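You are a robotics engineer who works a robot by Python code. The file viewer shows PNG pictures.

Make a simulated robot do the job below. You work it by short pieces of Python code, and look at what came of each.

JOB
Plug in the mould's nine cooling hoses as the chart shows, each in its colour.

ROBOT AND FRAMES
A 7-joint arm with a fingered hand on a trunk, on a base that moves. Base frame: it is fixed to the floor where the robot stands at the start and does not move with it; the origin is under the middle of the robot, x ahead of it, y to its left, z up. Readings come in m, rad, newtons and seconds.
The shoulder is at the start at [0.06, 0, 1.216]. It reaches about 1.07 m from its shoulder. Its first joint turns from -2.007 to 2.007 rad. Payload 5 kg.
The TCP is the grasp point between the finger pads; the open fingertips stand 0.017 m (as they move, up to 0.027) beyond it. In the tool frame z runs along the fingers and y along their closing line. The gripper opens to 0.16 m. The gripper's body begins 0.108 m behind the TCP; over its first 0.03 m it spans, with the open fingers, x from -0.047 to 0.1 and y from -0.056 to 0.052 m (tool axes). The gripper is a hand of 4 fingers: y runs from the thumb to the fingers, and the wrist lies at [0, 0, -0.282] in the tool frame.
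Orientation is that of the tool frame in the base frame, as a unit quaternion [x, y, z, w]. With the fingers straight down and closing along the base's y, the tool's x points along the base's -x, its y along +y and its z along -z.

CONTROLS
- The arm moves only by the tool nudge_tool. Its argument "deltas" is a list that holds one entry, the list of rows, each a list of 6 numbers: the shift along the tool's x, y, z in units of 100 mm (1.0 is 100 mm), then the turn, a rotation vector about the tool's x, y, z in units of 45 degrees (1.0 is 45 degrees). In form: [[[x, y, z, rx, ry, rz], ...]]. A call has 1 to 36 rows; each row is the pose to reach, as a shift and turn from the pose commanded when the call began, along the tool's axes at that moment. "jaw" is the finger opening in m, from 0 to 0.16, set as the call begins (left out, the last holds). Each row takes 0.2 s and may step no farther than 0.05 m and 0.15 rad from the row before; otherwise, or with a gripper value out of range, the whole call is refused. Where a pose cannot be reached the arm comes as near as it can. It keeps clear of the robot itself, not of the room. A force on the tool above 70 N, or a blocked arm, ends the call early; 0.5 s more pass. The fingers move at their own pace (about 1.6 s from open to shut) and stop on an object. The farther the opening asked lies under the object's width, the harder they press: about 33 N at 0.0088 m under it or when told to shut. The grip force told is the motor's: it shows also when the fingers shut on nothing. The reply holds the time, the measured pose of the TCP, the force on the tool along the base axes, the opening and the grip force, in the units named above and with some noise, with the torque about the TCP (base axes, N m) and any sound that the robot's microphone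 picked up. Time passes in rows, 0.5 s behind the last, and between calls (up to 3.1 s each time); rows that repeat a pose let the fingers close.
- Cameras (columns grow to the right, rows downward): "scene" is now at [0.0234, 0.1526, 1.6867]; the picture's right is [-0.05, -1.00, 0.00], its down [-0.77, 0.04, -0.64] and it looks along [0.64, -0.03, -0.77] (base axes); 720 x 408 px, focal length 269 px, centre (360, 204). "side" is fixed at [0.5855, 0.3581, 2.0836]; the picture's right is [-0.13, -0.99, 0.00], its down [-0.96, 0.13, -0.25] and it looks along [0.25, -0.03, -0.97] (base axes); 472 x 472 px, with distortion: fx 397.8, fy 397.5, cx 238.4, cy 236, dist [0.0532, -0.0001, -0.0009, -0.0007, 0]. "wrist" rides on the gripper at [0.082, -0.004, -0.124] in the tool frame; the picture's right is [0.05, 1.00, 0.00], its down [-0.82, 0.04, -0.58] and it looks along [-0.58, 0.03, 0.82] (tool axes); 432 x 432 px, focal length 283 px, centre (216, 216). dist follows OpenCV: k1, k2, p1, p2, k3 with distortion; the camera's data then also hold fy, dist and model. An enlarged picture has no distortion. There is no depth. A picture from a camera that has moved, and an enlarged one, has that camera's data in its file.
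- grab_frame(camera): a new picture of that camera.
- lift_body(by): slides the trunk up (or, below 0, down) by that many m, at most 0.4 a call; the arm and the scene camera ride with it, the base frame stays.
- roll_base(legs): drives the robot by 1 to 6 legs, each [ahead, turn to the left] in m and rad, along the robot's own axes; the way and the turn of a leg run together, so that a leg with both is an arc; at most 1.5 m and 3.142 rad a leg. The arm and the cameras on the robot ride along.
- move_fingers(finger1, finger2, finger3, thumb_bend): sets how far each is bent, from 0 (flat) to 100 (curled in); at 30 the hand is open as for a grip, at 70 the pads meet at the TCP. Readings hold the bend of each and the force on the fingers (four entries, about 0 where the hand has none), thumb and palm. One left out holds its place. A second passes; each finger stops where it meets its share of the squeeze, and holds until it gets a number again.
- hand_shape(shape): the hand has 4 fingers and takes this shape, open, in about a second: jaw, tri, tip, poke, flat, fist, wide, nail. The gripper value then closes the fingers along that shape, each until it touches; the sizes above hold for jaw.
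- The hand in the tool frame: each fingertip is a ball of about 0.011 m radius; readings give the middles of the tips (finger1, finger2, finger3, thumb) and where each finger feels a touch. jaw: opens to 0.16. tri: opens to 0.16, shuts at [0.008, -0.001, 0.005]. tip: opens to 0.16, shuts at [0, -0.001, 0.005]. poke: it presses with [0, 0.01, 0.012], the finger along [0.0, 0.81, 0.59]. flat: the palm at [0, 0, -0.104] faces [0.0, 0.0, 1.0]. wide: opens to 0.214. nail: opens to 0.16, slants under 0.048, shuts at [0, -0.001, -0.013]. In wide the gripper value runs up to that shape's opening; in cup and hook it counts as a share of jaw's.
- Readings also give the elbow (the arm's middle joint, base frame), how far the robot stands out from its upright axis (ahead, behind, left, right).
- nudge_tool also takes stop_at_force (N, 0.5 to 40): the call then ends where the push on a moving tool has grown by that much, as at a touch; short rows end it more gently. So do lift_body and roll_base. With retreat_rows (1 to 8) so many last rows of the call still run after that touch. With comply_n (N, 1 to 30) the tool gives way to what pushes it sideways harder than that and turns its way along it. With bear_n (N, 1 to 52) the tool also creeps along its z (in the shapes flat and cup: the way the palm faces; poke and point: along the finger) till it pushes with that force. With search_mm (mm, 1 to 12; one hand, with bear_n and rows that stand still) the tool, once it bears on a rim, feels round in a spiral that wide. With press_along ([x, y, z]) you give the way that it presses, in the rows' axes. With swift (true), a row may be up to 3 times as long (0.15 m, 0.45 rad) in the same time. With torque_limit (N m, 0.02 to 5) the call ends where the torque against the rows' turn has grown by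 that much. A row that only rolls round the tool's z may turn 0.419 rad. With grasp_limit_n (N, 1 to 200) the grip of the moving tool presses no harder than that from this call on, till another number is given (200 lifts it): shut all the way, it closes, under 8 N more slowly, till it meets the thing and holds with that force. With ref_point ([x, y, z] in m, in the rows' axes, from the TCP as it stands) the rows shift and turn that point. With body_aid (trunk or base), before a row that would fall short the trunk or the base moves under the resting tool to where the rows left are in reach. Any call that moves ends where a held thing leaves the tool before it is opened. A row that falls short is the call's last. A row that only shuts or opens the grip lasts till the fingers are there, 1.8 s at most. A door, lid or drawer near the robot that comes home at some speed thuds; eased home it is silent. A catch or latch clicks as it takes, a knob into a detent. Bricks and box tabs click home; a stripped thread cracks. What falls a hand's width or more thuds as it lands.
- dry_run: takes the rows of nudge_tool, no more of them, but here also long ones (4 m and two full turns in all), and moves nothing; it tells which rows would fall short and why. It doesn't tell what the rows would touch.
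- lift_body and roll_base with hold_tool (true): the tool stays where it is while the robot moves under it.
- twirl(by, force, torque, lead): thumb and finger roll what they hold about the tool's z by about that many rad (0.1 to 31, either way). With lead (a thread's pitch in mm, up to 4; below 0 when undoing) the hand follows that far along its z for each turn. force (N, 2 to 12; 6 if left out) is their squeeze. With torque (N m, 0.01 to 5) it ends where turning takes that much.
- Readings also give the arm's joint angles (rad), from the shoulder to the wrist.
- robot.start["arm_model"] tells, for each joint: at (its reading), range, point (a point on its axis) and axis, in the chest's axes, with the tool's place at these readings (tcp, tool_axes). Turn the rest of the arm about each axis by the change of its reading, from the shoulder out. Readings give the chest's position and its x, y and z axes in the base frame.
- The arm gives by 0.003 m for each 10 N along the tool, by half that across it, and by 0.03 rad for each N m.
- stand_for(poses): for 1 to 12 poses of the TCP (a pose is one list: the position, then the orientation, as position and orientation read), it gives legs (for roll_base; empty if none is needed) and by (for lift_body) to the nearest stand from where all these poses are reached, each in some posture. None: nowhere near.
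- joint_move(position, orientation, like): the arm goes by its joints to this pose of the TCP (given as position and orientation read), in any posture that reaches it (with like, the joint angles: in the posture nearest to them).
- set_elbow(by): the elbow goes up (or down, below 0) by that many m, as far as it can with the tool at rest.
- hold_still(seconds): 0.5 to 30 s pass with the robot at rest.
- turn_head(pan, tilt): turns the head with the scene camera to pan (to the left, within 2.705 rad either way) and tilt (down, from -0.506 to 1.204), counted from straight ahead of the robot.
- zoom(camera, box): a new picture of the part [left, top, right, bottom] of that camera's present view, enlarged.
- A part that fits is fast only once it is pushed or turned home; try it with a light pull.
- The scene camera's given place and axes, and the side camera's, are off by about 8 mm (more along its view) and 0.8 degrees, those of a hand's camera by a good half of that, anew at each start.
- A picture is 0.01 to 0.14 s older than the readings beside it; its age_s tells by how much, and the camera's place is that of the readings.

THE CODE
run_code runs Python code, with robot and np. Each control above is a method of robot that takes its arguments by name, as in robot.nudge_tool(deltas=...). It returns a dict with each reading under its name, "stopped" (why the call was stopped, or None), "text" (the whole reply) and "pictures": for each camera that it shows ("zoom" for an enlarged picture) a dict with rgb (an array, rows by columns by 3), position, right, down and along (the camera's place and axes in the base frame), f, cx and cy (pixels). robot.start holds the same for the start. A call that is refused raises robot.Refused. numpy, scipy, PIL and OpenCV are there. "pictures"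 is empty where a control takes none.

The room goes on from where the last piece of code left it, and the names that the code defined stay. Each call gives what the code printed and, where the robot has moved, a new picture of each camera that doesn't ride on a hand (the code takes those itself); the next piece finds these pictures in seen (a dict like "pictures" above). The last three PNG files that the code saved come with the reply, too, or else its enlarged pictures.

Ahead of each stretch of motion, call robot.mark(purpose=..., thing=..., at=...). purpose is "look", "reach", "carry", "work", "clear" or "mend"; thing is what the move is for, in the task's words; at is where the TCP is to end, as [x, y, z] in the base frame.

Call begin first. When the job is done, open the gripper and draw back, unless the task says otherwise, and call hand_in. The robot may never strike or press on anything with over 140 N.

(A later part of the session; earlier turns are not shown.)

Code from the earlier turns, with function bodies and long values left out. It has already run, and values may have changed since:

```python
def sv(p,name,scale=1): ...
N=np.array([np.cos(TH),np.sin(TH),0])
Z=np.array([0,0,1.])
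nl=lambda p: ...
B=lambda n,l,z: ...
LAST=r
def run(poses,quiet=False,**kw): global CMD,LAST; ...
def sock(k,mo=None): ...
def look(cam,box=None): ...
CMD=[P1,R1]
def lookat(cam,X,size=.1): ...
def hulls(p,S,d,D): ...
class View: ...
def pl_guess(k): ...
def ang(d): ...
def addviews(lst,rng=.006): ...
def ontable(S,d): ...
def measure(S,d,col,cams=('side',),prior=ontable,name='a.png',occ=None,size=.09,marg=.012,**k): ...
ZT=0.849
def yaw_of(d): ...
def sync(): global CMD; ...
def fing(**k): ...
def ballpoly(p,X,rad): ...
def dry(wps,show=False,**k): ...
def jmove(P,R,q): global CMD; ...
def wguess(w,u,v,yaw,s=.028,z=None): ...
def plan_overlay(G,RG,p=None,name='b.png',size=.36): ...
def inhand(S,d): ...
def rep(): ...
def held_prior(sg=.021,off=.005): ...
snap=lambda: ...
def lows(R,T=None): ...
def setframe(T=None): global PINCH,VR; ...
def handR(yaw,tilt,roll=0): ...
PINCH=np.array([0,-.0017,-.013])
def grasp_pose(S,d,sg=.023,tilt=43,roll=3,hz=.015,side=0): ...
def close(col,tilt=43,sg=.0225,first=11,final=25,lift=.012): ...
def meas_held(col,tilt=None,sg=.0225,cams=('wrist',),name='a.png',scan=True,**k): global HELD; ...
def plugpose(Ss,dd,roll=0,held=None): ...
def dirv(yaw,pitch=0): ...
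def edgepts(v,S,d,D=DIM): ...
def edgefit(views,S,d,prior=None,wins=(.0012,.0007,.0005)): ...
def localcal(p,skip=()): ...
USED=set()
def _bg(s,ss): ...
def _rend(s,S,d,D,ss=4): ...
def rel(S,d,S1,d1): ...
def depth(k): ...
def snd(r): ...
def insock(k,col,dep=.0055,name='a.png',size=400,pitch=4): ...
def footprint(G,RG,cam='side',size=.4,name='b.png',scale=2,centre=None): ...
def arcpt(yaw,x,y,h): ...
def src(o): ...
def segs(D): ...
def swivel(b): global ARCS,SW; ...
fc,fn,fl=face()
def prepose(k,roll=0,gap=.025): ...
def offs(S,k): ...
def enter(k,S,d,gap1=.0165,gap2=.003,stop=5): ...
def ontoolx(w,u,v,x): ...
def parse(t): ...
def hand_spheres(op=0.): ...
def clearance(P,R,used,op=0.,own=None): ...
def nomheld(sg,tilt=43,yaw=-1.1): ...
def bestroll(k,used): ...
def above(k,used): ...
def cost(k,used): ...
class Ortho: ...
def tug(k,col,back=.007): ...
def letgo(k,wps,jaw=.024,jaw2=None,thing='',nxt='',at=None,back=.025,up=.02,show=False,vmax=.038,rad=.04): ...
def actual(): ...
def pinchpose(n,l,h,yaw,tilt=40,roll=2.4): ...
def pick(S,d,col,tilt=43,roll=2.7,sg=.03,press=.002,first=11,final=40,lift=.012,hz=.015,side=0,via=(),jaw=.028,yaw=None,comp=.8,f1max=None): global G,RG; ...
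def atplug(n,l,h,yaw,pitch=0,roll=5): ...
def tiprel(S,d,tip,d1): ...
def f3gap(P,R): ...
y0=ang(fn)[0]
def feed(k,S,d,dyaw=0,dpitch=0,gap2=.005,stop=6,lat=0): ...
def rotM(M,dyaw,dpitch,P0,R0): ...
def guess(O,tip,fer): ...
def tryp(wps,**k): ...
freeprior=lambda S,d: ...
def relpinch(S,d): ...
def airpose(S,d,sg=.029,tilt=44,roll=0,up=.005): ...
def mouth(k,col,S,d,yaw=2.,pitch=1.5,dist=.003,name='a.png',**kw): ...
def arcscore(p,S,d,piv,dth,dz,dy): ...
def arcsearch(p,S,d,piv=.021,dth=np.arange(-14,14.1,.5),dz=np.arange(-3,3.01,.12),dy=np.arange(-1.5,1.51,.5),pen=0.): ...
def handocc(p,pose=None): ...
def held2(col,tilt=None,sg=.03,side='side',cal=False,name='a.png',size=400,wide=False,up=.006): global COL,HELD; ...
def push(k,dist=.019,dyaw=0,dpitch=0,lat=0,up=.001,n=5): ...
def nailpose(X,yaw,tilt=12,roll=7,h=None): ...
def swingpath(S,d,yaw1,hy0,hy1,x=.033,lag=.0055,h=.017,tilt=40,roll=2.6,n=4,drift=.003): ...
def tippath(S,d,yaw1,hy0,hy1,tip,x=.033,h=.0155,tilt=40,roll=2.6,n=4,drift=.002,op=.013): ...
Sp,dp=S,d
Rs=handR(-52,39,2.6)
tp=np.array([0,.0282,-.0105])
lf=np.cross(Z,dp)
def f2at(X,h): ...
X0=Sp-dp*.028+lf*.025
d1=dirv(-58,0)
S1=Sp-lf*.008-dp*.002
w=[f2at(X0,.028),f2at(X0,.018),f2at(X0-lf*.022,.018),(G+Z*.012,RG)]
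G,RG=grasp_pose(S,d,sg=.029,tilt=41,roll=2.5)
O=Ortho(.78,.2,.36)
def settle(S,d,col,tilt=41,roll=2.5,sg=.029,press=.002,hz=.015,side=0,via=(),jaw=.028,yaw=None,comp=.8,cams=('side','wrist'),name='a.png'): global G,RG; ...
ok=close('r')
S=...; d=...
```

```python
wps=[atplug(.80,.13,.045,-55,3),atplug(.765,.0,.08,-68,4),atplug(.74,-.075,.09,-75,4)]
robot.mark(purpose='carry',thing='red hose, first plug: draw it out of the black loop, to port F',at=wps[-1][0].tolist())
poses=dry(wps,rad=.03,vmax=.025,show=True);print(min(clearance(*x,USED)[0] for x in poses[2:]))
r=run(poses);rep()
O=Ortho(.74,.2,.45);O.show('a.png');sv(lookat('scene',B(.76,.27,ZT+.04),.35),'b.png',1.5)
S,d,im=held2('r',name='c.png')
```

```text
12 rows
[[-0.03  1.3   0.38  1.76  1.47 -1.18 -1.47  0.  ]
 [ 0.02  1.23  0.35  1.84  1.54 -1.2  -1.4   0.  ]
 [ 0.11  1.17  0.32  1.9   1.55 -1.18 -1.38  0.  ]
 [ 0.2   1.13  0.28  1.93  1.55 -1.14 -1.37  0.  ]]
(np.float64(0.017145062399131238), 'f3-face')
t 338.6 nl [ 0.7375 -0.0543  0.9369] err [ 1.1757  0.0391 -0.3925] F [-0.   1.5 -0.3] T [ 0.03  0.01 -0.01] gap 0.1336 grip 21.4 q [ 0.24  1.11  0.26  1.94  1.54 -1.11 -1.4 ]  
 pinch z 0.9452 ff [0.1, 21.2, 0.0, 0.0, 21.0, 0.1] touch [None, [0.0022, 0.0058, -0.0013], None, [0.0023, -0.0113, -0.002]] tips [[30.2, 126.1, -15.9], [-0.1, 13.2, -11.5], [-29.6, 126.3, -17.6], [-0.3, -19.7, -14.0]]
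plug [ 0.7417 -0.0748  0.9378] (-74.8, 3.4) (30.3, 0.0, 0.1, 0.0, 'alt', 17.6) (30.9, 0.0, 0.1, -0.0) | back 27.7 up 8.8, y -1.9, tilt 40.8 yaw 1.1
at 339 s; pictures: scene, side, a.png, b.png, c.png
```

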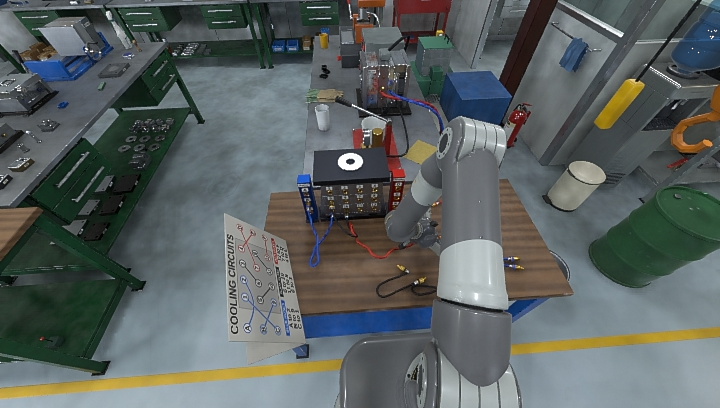

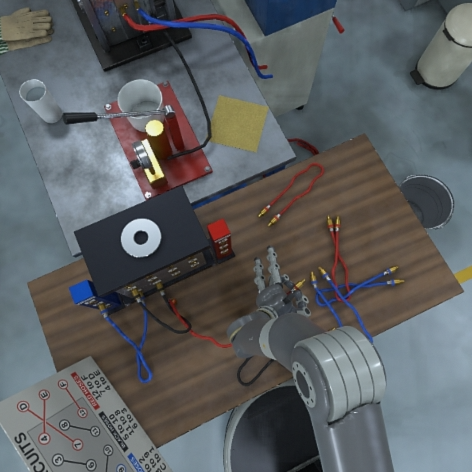

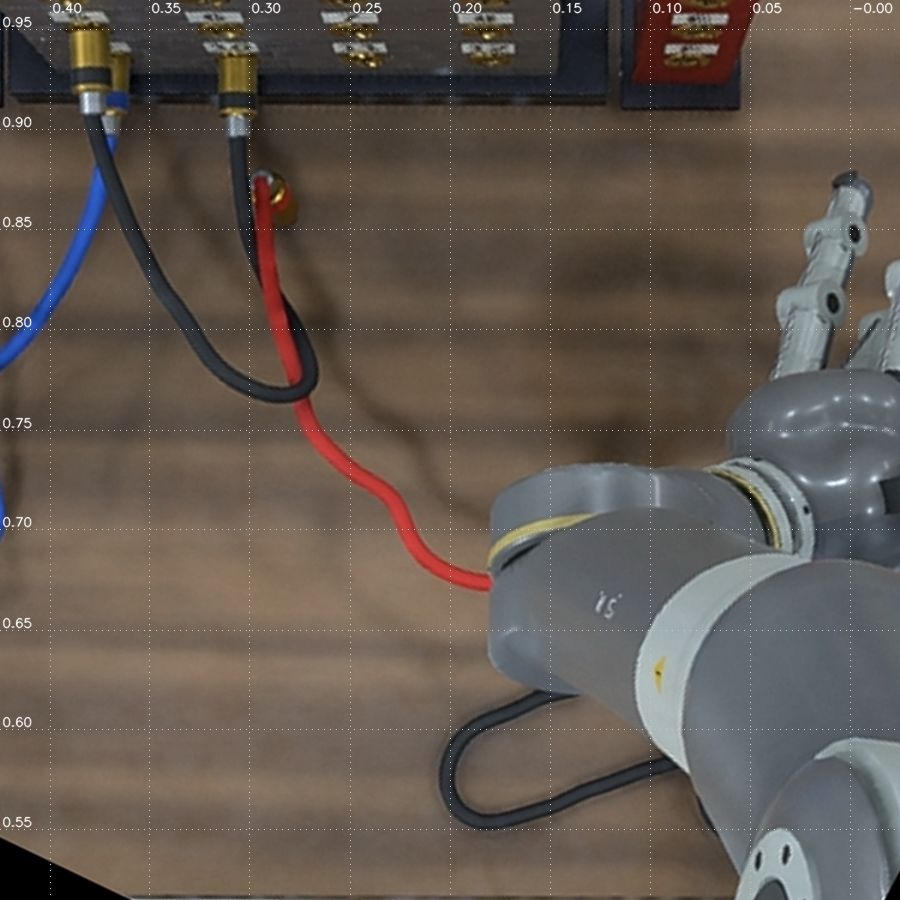

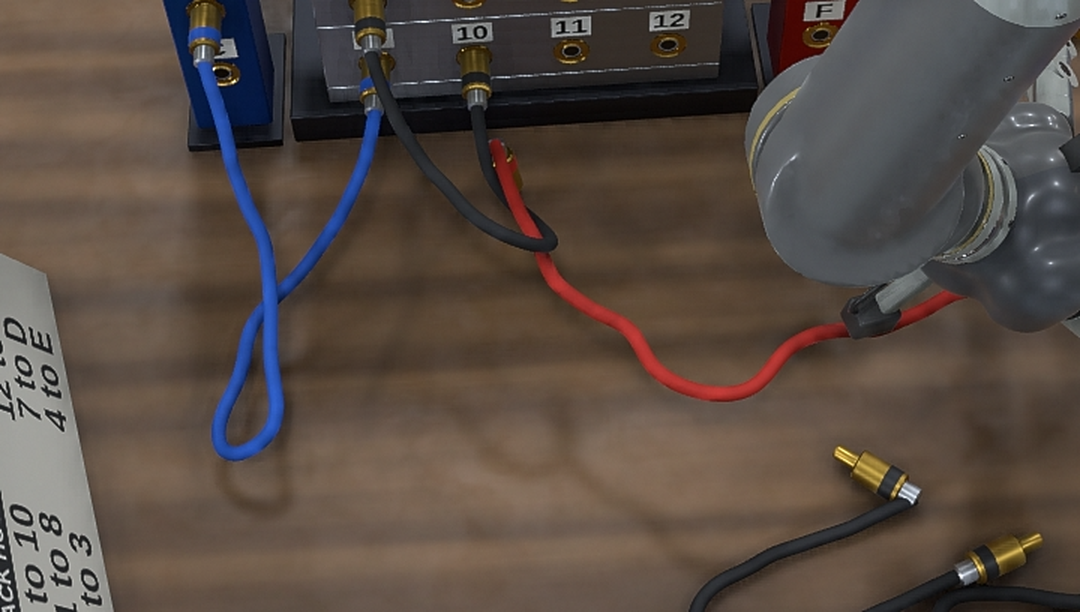

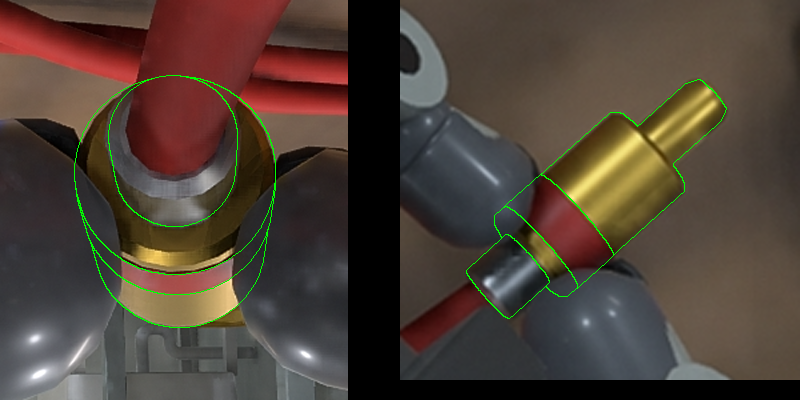

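```python
wps=[atplug(.70,-.14,.095,-88,3),atplug(.66,-.20,.10,-98,3)]
r=run(dry(wps,rad=.03,vmax=.016,show=True));rep()
O=Ortho(.74,.16,.45);O.show('a.png');sv(lookat('scene',B(.76,.27,ZT+.04),.35),'b.png',1.5)
```

```text
10 rows
[[ 0.25  1.11  0.25  1.94  1.57 -1.11 -1.39  0.  ]
 [ 0.31  1.09  0.23  1.93  1.64 -1.09 -1.4   0.  ]
 [ 0.37  1.09  0.21  1.91  1.69 -1.07 -1.42  0.  ]
 [ 0.42  1.08  0.19  1.89  1.74 -1.05 -1.44  0.  ]]
t 340.9 nl [ 0.6673 -0.1814  0.9468] err [ 2.6962 -0.4344 -0.5239] F [-0.5  0.8 -1.4] T [-0.03 -0.   -0.03] gap 0.1336 grip 20.9 q [ 0.43  1.08  0.19  1.89  1.74 -1.04 -1.45]  {'heard': 'thud'}
 pinch z 0.9553 ff [0.0, 20.7, 0.0, 0.0, 21.0, 0.1] touch [None, [0.0019, 0.0062, -0.0021], None, [0.0019, -0.0107, -0.002]] tips [[30.2, 126.1, -15.9], [0.0, 13.3, -10.5], [-29.6, 126.3, -17.6], [-0.3, -19.7, -14.0]]
at 341 s; pictures: scene, side, a.png, b.png
```

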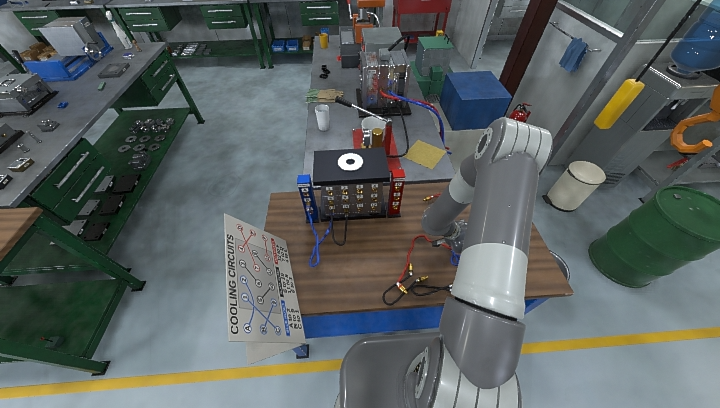

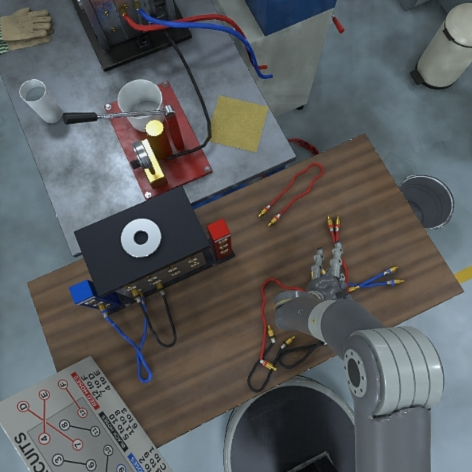

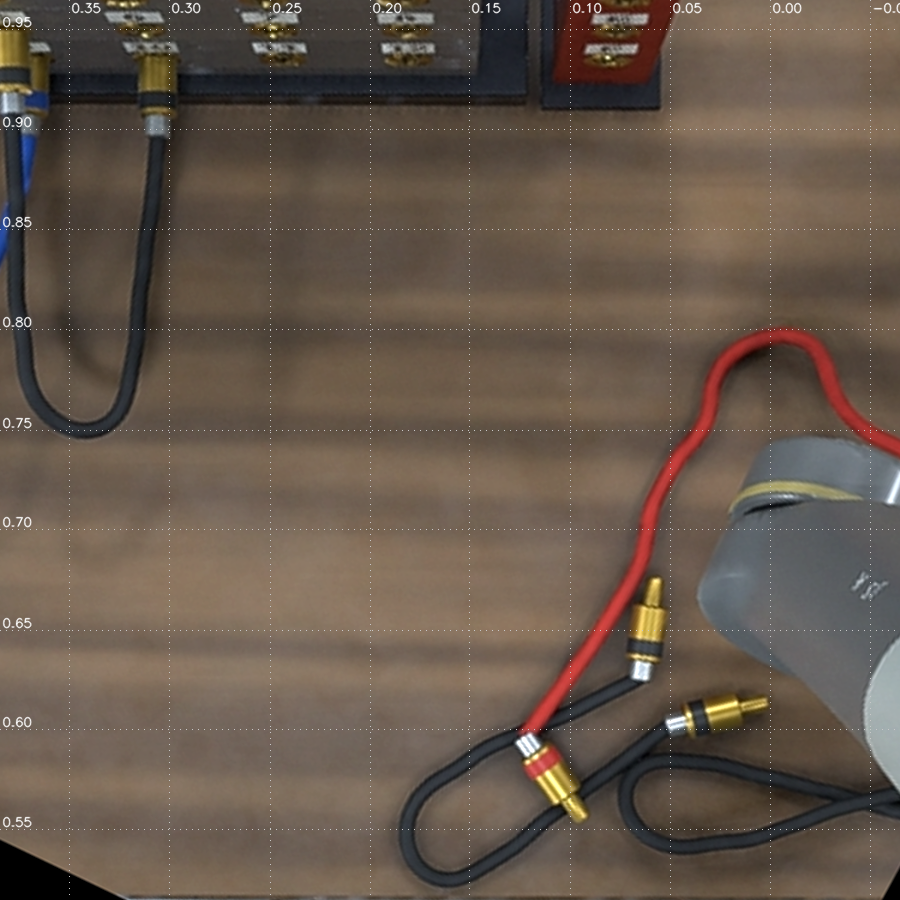

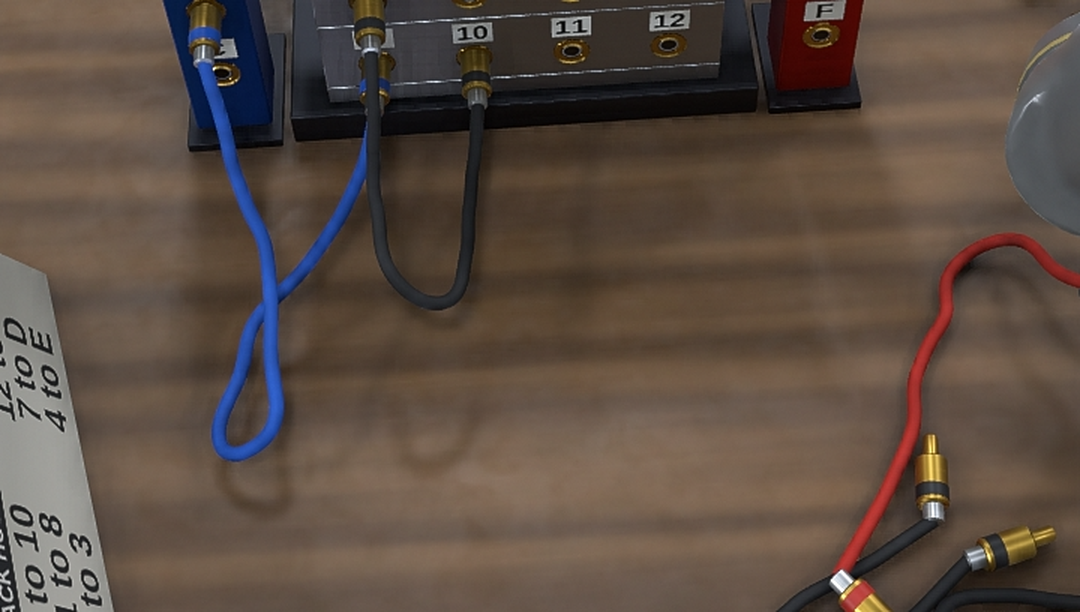

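```python
S,d,im=held2('r',name='c.png')
wps=[atplug(.69,-.12,.24,-65,12),atplug(.72,.0,.42,-25,28),atplug(.73,.05,.52,-10,35),atplug(.75,.04,.60,-8,38)]
r=run(dry(wps,rad=.06,vmax=.028,wmax=.11,show=True));rep()
sv(look('scene'),'a.png',1.5);sv(look('wrist'),'b.png',1.5)
```

```text
plug [ 0.6625 -0.2005  0.9479] (-96.2, 3.8) (29.3, 0.5, -0.1, 0.0, 'alt', 17.9) (27.6, 0.2, -0.1, -0.0) | back 27.3 up 8.6, y -1.8, tilt 39.8 yaw 2.5
[[ 0.41  1.05  0.19  1.93  1.7  -1.05 -1.42  0.  ]
 [ 0.35  0.88  0.2   2.17  1.5  -1.1  -1.34  0.  ]
 [ 0.32  0.7   0.23  2.38  1.3  -1.17 -1.3   0.  ]
 [ 0.32  0.53  0.26  2.55  1.08 -1.24 -1.26  0.  ]
 [ 0.36  0.32  0.29  2.57  0.81 -1.23 -1.27  0.08]
 [ 0.42  0.05  0.29  2.57  0.45 -1.07 -1.24  0.14]
 [ 0.45 -0.15  0.23  2.57  0.08 -0.9  -1.11  0.12]
 [ 0.45 -0.23  0.18  2.57 -0.13 -0.77 -1.01  0.05]]
Traceback (most recent call last):
  File "code160", line 3, in <module>
    r=run(dry(wps,rad=.06,vmax=.028,wmax=.11,show=True));rep()
          ~~~^^^^^^^^^^^^^^^^^^^^^^^^^^^^^^^^^^^^^^^^^^
  File "code34", line 6, in dry
    if 'every row is in reach' not in t: print(simq(poses)[::3].round(2));raise RuntimeError(t)
                                                                          ^^^^^^^^^^^^^^^^^^^^^
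RuntimeError: would fall short: row 11, 12, 13, 14, 15, 16, 17, 18, 19, 20, 21, 22 (row 11: joint 4 at its end (1 is at the shoulder); short by 0.022 m and 0.087 rad; the last pose is in reach with the trunk moved by -0.05 m; with body_aid the robot looks for a place from which the rows are in reach)
at 341 s; pictures: scene, side, c.png
```

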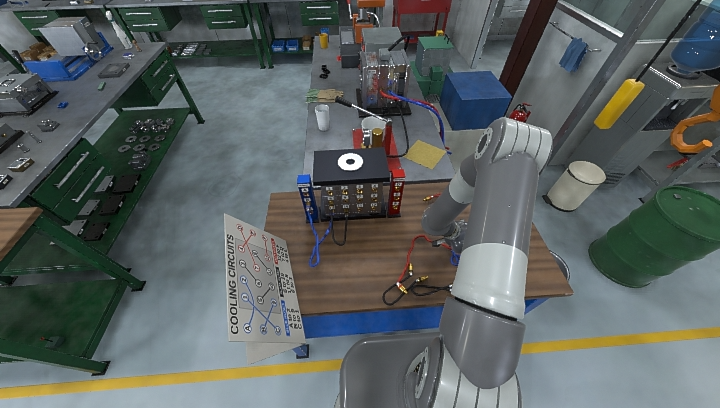

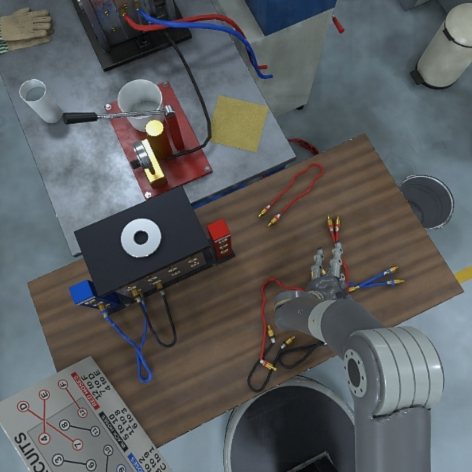

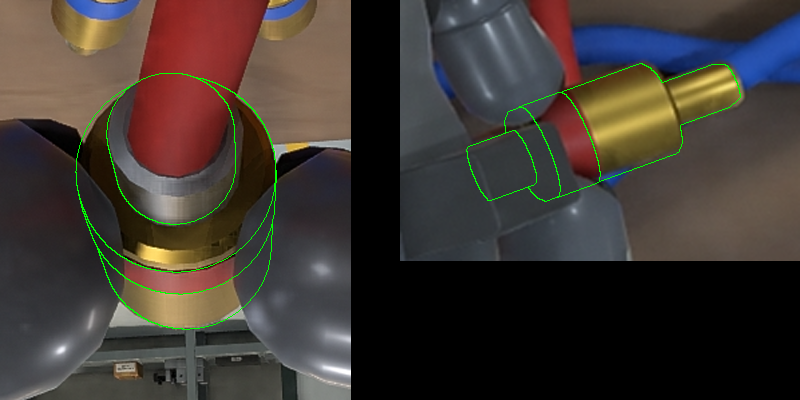

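```python
wps=[atplug(.70,-.14,.24,-68,10),atplug(.77,-.06,.42,-35,20),atplug(.81,-.02,.53,-22,24),atplug(.83,-.04,.60,-22,26)]
r=run(dry(wps,rad=.06,vmax=.028,wmax=.11,show=True));rep()
sv(look('scene'),'a.png',1.5);sv(look('wrist'),'b.png',1.5)
```

```text
21 rows
[[ 0.41  1.05  0.19  1.93  1.71 -1.05 -1.43  0.  ]
 [ 0.38  0.86  0.21  2.15  1.51 -1.07 -1.41  0.  ]
 [ 0.38  0.66  0.25  2.31  1.33 -1.07 -1.45  0.  ]
 [ 0.41  0.47  0.3   2.42  1.13 -1.01 -1.53  0.  ]
 [ 0.47  0.27  0.34  2.47  0.9  -0.85 -1.61  0.  ]
 [ 0.52  0.1   0.36  2.44  0.65 -0.61 -1.65  0.  ]
 [ 0.56 -0.02  0.35  2.34  0.44 -0.38 -1.63  0.  ]]
t 346.0 nl [ 0.8154 -0.0324  1.4396] err [ 0.8526 -0.5919 -0.2527] F [ 0.3 -0.2 -0.3] T [-0.02  0.02 -0.01] gap 0.1336 grip 20.9 q [ 0.52 -0.05  0.28  2.26  0.36 -0.27 -1.63]  
 pinch z 1.4446 ff [0.0, 20.6, 0.1, 0.0, 20.8, 0.1] touch [None, [0.0005, 0.0059, -0.0023], None, [0.0011, -0.0114, -0.0009]] tips [[30.2, 126.1, -15.9], [0.0, 13.3, -10.5], [-29.6, 126.3, -17.6], [-0.6, -19.9, -13.6]]
at 347 s; pictures: scene, side, a.png, b.png
```

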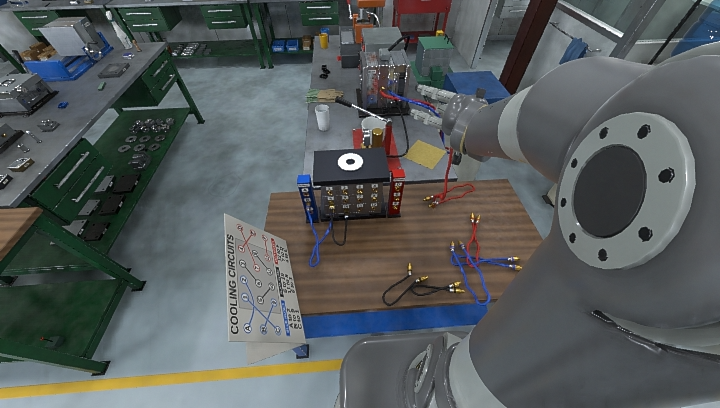

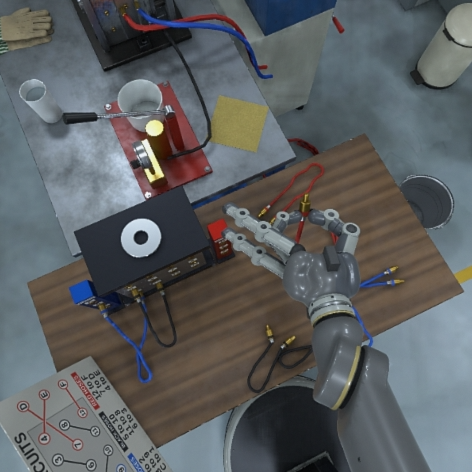

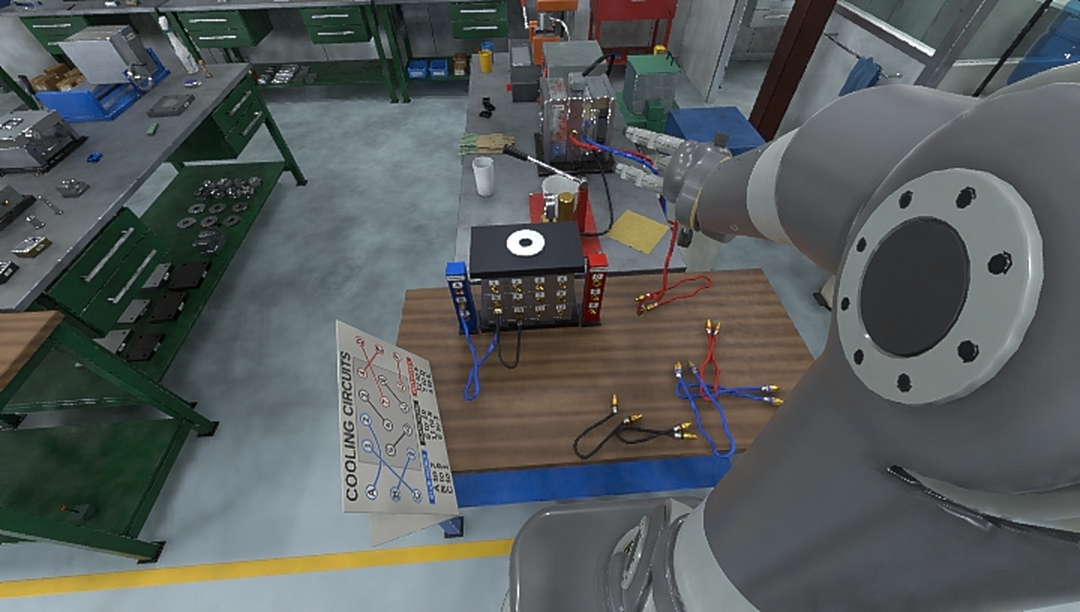

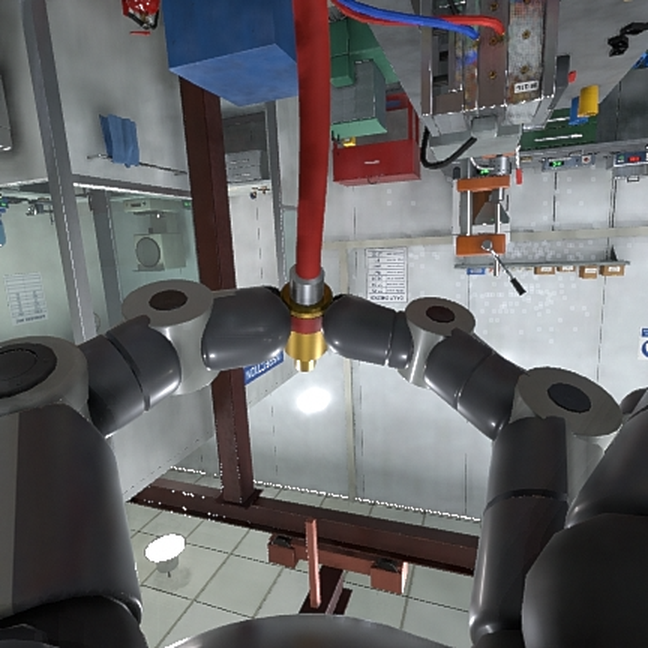

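```python
S,d,im=held2('r',tilt=20,sg=.028,name='a.png',wide=True,up=.009)
sv(lookat('scene',B(.83,-.04,ZT+.15),.5),'b.png',1.3)
```

```text
plug [ 0.8286 -0.0414  1.4564] (-28.3, 51.0) (31.7, 6.0, -3.8, -0.5, 'alt', 24.6) (32.1, 0.0, -0.2, -0.0) | back 25.3 up 11.8, y -1.8, tilt 14.1 yaw 0.3
at 357 s; pictures: a.png, b.png
```

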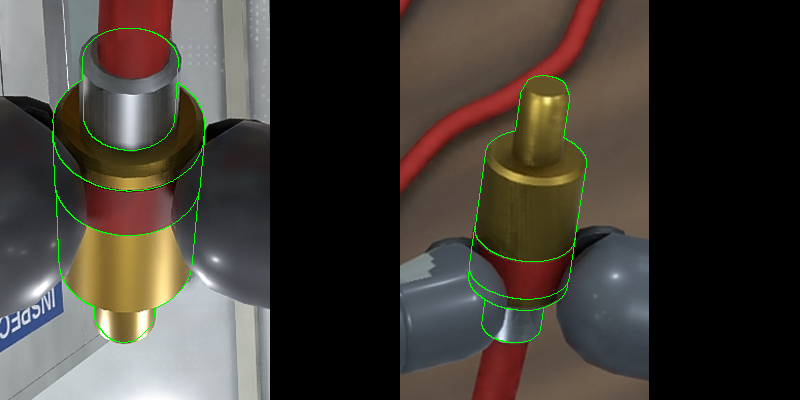

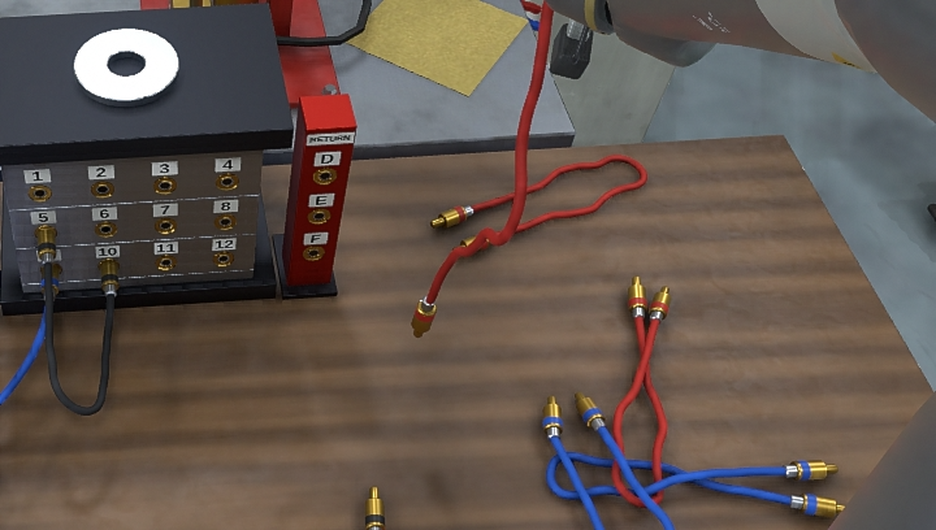

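```python
q=lookat('scene',B(.83,-.04,ZT+.15),.5)
for nme,(u,v) in (('tip',(418,336)),('fer',(428,302)),('bump',(500,240))):
    u/=1.3;v/=1.3;dv=q['along']+q['right']*(u-q['cx'])/q['f']+q['down']*(v-q['cy'])/q['f']
    print(nme,[ (nl(q['position']+dv*((n-nl(q['position'])[0])/(dv@N)))-[0,0,ZT]).round(3).tolist() for n in (.78,.81,.84)])
sv(q,'a.png',1.3)
```

```text
tip [[0.78, 0.012, 0.111], [0.81, -0.002, 0.066], [0.84, -0.016, 0.02]]
fer [[0.78, 0.012, 0.166], [0.81, -0.002, 0.123], [0.84, -0.016, 0.08]]
bump [[0.78, -0.035, 0.249], [0.81, -0.052, 0.211], [0.84, -0.068, 0.172]]
at 360 s; pictures: a.png
```

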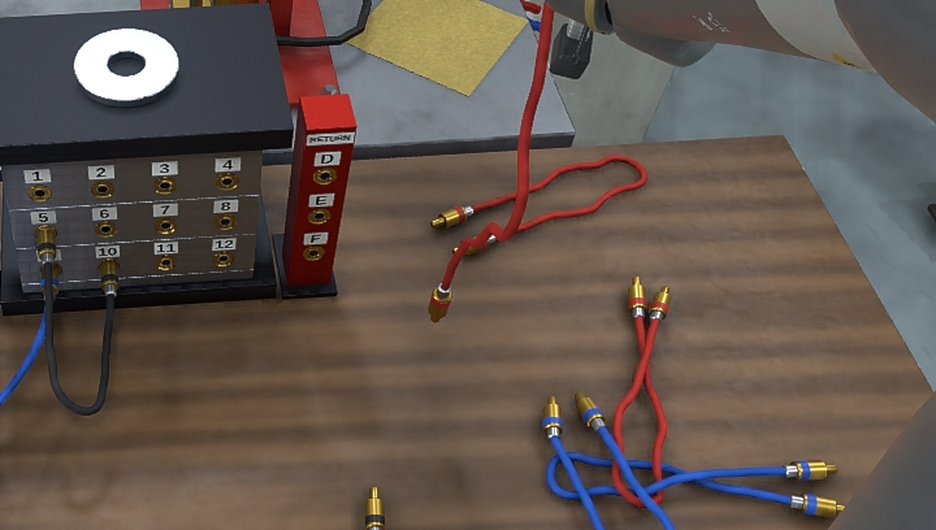

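```python
print(ang(CMD[1][:,2]))
wps=[pinchpose(.885,-.17,.575,-25,66,4),pinchpose(.875,-.175,.52,-25,66,4),pinchpose(.80,-.14,.44,-20,64,4),pinchpose(.77,-.07,.32,-10,58,4),pinchpose(.78,.02,.18,0,50,4),pinchpose(.80,.075,.07,0,44,3),pinchpose(.80,.08,.04,0,43,2.7)]
r=run(dry(wps,rad=.04,vmax=.02,wmax=.1,show=True));rep()
O=Ortho(.78,-.05,.5);O.show('a.png')
S,d,im=held2('r',name='b.png',wide=True)
```

```text
(-19.6, -24.1)
41 rows
[[ 0.53 -0.03  0.28  2.25  0.36 -0.29 -1.63  0.  ]
 [ 0.6   0.1   0.26  2.14  0.08 -0.29 -1.43  0.  ]
 [ 0.71  0.22  0.31  2.01 -0.11 -0.28 -1.31  0.  ]
 [ 0.75  0.32  0.32  1.97 -0.15 -0.34 -1.29  0.  ]
 [ 0.79  0.36  0.33  2.08 -0.16 -0.49 -1.26  0.  ]
 [ 0.85  0.36  0.35  2.21 -0.21 -0.62 -1.21  0.  ]
 [ 0.86  0.41  0.35  2.29 -0.24 -0.73 -1.21  0.  ]
 [ 0.85  0.5   0.34  2.33 -0.26 -0.8  -1.25  0.  ]
 [ 0.82  0.61  0.32  2.34 -0.27 -0.85 -1.3   0.  ]
 [ 0.76  0.72  0.31  2.31 -0.25 -0.87 -1.37  0.  ]
 [ 0.7   0.84  0.29  2.27 -0.23 -0.87 -1.42  0.  ]
 [ 0.62  0.96  0.27  2.2  -0.19 -0.87 -1.47  0.  ]
 [ 0.52  1.07  0.26  2.11 -0.1  -0.86 -1.52  0.  ]
 [ 0.44  1.2   0.24  2.01 -0.03 -0.85 -1.55  0.  ]]
t 369.2 nl [0.8094 0.0823 0.8787] err [ 0.6631 -0.5918 -1.0054] F [ 0.6  0.3 -0.6] T [-0.02  0.04 -0.02] gap 0.1336 grip 20.8 q [ 0.45  1.23  0.25  1.98 -0.04 -0.84 -1.57]  
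 pinch z 0.8889 ff [0.0, 20.6, 0.0, 0.1, 20.6, 0.0] touch [None, [0.0007, 0.0057, -0.0022], None, [0.001, -0.0099, -0.0009]] tips [[30.2, 126.1, -15.9], [0.0, 13.3, -10.5], [-29.6, 126.3, -17.6], [-0.6, -19.9, -13.6]]
plug [0.8284 0.0811 0.8901] (0.4, 28.0) (27.8, -0.5, 0.1, 0.0, 'alt', 21.1) (28.4, 0.0, -0.2, -0.2) | back 24.2 up 10.8, y -2.1, tilt 15.1 yaw 0.5
at 369 s; pictures: scene, side, a.png, b.png
```

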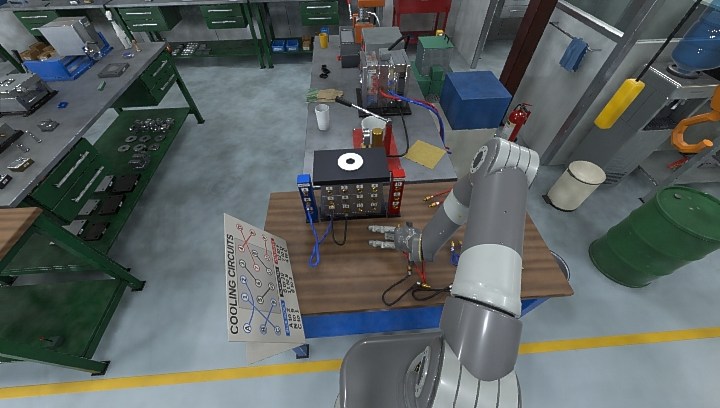

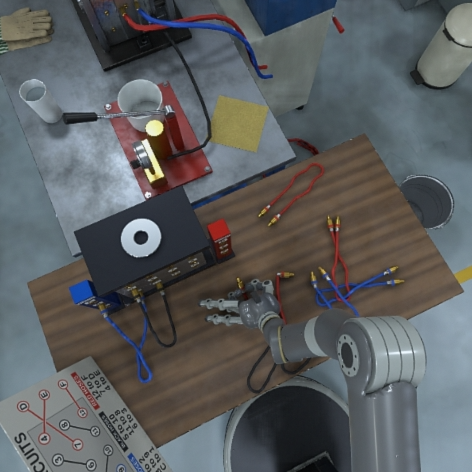

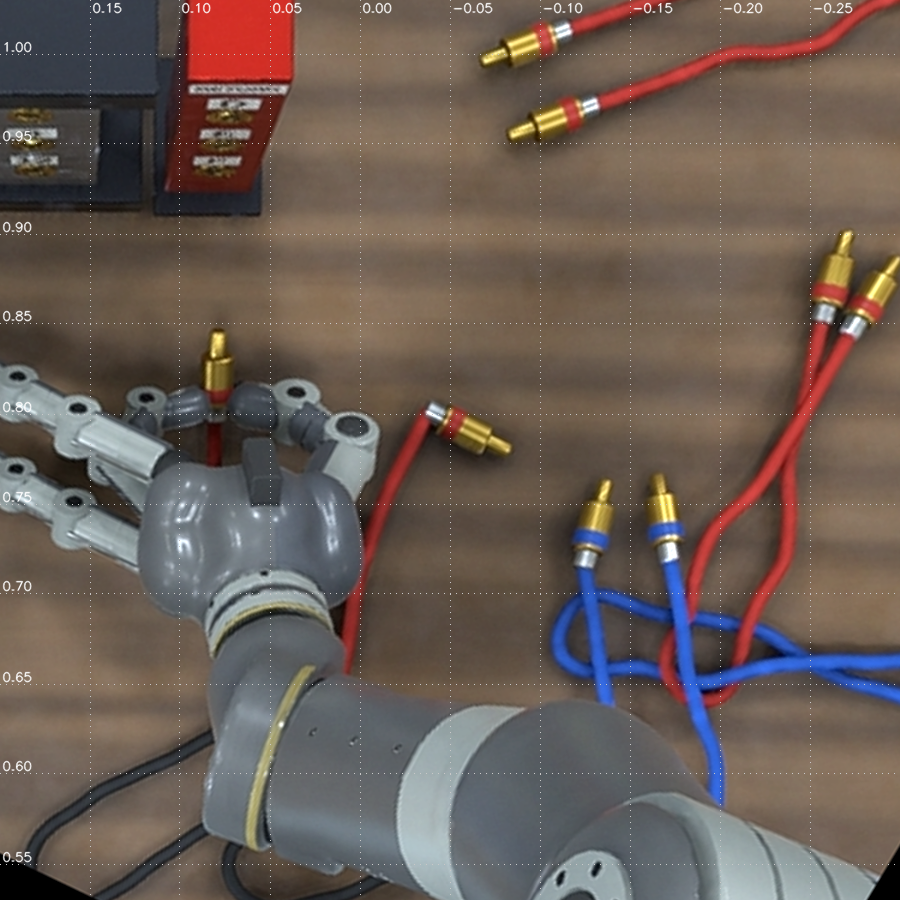

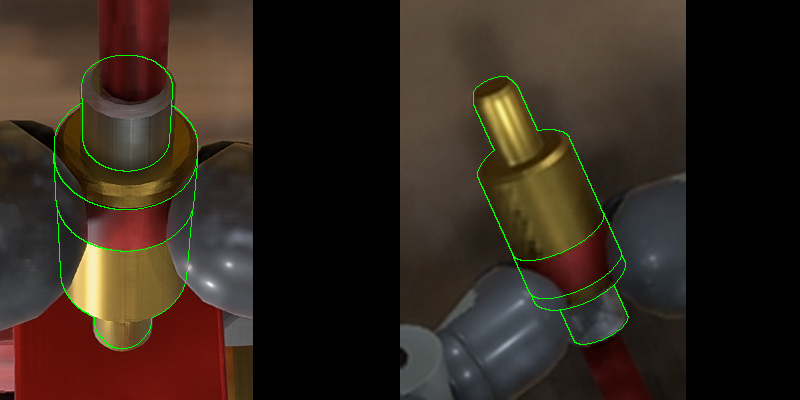

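```python
robot.mark(purpose='mend',thing='red hose, first plug: re-seat it in the pinch',at=pinchpose(.80,.08,.014,0,43,2.7)[0].tolist())
r=run(dry([pinchpose(.80,.08,.0145,0,43,2.7)],vmax=.008));rep()
S,d,im=held2('r',tilt=38,sg=.029,name='a.png',wide=True,up=.008)
```

```text
t 370.5 nl [0.8085 0.0851 0.8581] err [-0.3071  2.2469  3.8946] F [-0.6 -0.3 13.5] T [-0.06  0.07  0.05] gap 0.1341 grip 24.8 q [ 0.45  1.29  0.24  1.94 -0.04 -0.86 -1.57]  
 pinch z 0.8666 ff [0.0, 25.5, 0.1, 0.0, 24.5, 0.0] touch [None, [0.0014, 0.0056, -0.0035], None, [0.0017, -0.0108, -0.0034]] tips [[30.2, 126.1, -15.9], [0.4, 13.2, -12.1], [-29.6, 126.3, -17.6], [-0.7, -19.4, -14.1]]
plug [0.8307 0.0843 0.8582] (3.8, -0.4) (29.3, -6.0, -0.3, -0.5, 'alt', 21.6) (30.7, 0.0, 0.1, -0.0) | back 30.5 up 8.2, y -1.7, tilt 44.1 yaw 1.0
at 371 s; pictures: scene, side, a.png
```

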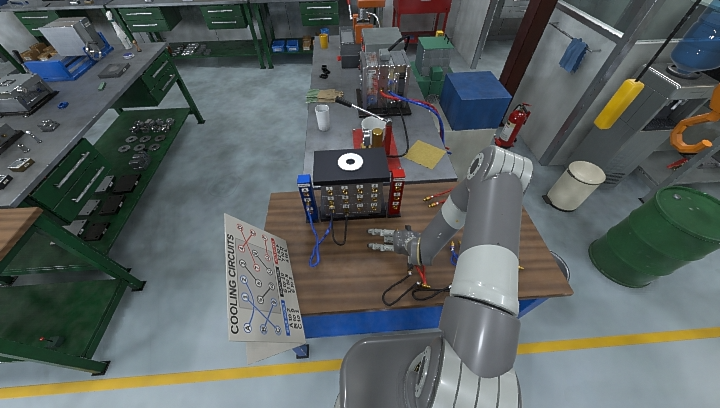

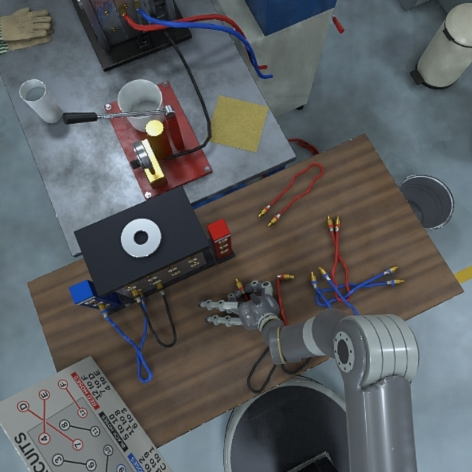

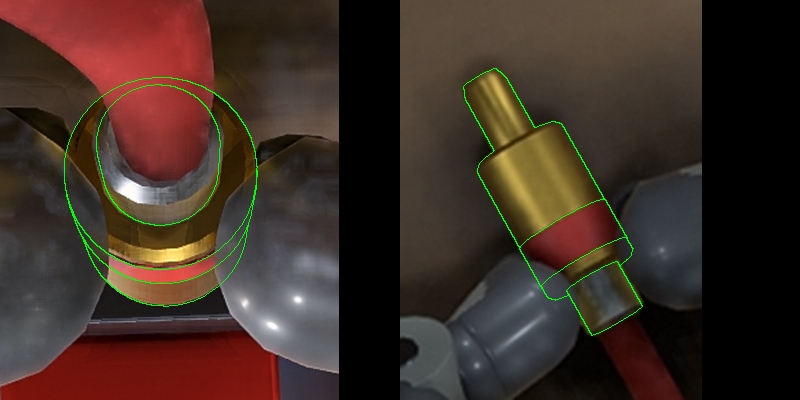

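```python
Pp,Rp=plugpose(sock('12')-fn*.028,dirv(y0+2,1),20)
robot.mark(purpose='carry',thing='red hose, first plug, to port 12',at=(Pp+fn*.028).tolist())
wps=[atplug(.835,.10,.045,4,1,8),(Pp-fn*.025-fl*.005+Z*.004,Rp),(Pp,Rp)]
poses=dry(wps,rad=.025,vmax=.02,wmax=.11,show=True);print(min(clearance(*x,USED)[0] for x in poses[2:]))
r=run(poses);rep()
S,d,im=held2('r',cal=True,name='b.png');print('tip',offs(S+d*.014,'12'))
robot.mark(purpose='work',thing='red hose plug, port 12',at=(CMD[0]+fn*.028).tolist())
S,d,o=mouth('12','r',S,d,yaw=2.5,pitch=1.5)
```

```text
9 rows
[[ 0.45  1.28  0.25  1.95 -0.04 -0.86 -1.56  0.  ]
 [ 0.48  1.23  0.33  1.98 -0.08 -0.83 -1.51  0.  ]
 [ 0.48  1.24  0.42  1.94 -0.1  -0.76 -1.44  0.  ]]
(np.float64(0.030346554688082342), 'f3-face')
t 372.9 nl [0.8727 0.181  0.9122] err [-0.7613  0.2511 -0.9219] F [ 0.3 -0.2 -0.9] T [-0.03  0.02  0.01] gap 0.1341 grip 21.3 q [ 0.46  1.27  0.44  1.86 -0.14 -0.69 -1.43]  
 pinch z 0.9207 ff [0.0, 21.0, 0.0, 0.0, 21.8, 0.1] touch [None, [0.001, 0.006, -0.0032], None, [0.0015, -0.0115, -0.0035]] tips [[30.2, 126.1, -15.9], [0.4, 13.2, -12.1], [-29.6, 126.3, -17.6], [-0.7, -19.4, -14.1]]
sockets 2 [0.8 0.5] [0.  0.2]
plug [0.8943 0.1802 0.9127] (2.6, 1.1) (26.6, 0.0, -0.3, 0.0, 'alt', 20.3) (26.7, 0.2, -0.1, -0.0) | back 30.9 up 8.5, y -2.1, tilt 44.1 yaw 1.2
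tip [-14.8   1.6  -1. ]
sockets 2 [1.5 0.4] [0.1 0.3]
plug [0.9058 0.1785 0.914 ] (2.0, 1.7) (25.0, 0.0, 0.1, 0.5, 'alt', 20.8) (25.5, 0.8, 0.0, 0.2) | back 31.5 up 8.8, y -1.9, tilt 43.5 yaw 1.3
tip [-3.3 -0.3  0.4] dir (2.0, 1.7) f3 gap 21.0 F [-0.6  0.5 -0.5]
at 374 s; pictures: scene, side, b.png, a.png
```

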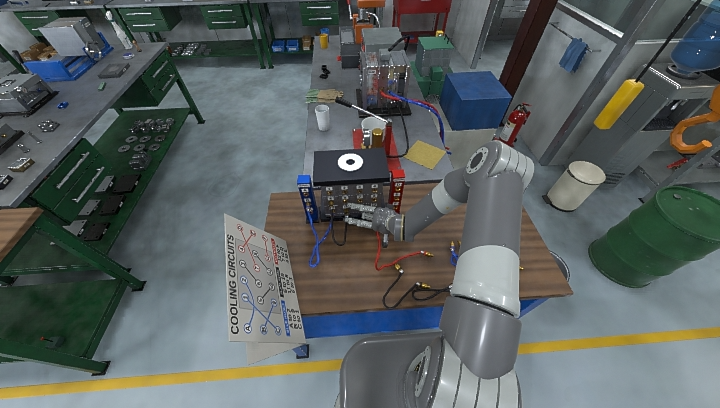

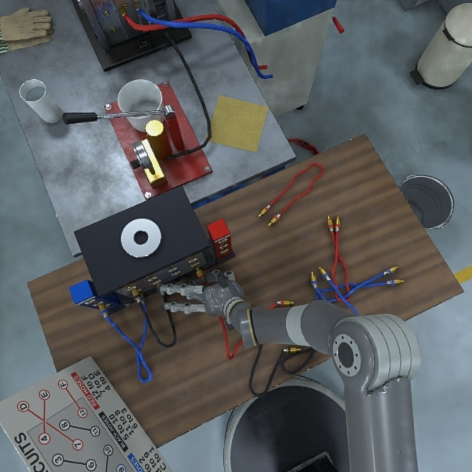

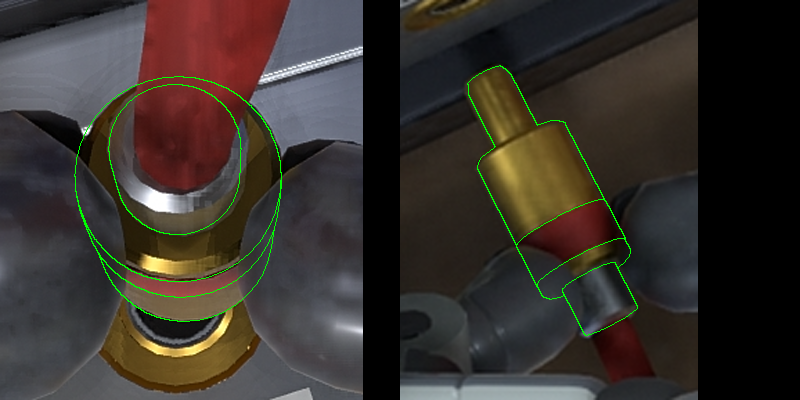

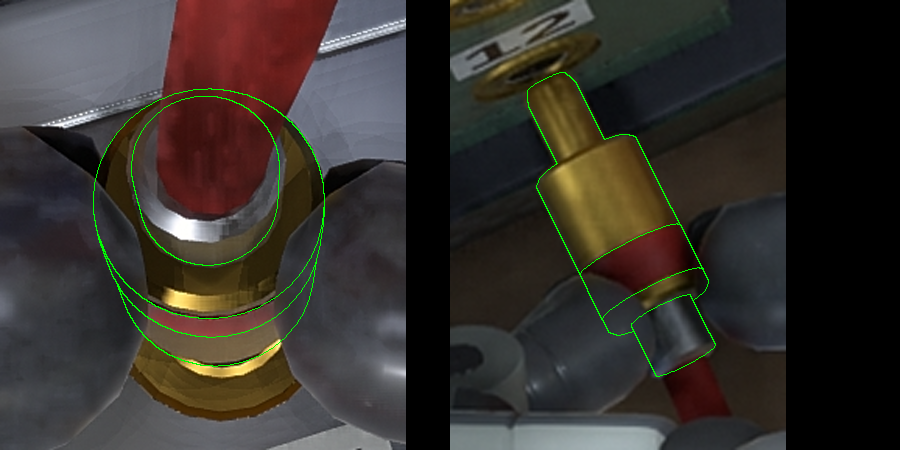

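```python
def gapnow(k):
    P,R=actual();return (sock(k)-(P+R@HELD[0]))@fn
def insert(k,col,S,d,dyaw=0,dpitch=0,pyaw=.5,ppitch=-.5,dist=.022,up=0.,lat=0.):
    g0=(sock(k)-S)@fn-gapnow(k)
    r=feed(k,S,d,dyaw=dyaw,dpitch=dpitch,gap2=.004,stop=7);g=gapnow(k)+g0;print('gap after feed %.1f'%(g*1e3),'F',nl(np.array(r['force'])).round(1))
    if g>.0105: print('NOT ENTERED');return False
    r=push(k,dist=dist+(g-.0075),dyaw=pyaw,dpitch=ppitch,up=up,lat=lat)
    S,d,m=insock(k,col,pitch=1,dep=.001);return r.get('heard')=='snap'
ok=insert('12','r',S,d);print(ok)
```

```text
t 375.7 nl [0.8944 0.1818 0.9134] err [-4.1635  0.8552 -1.1432] F [-5.9 -2.7  0.7] T [-0.02  0.04 -0.07] gap 0.1341 grip 23.2 q [ 0.44  1.28  0.43  1.8  -0.13 -0.65 -1.42]  
gap after feed 5.8 F [-5.9 -2.7  0.7]
t 377.2 nl [0.9093 0.1823 0.9148] err [-9.4429  1.3983  0.3047] F [-14.6  -4.2   0.8] T [-0.07 -0.22  0.32] gap 0.1334 grip 22.5 q [ 0.43  1.28  0.44  1.74 -0.19 -0.58 -1.42]  
  ff [0.0, 19.0, 3.5, 0.0, 21.4, 0.1] f3 gap -3.1 heard None
sockets 2 [-0.8  0. ] [0.  0.1]
gap 4.5 mm dir (-0.3, 2.0) (19.2, 2.0, 0.8, 0.8, 'alt', 8.5) pinch back 17.6 left -2.6 up 7.4
False
at 377 s; pictures: scene, side, a.png
```

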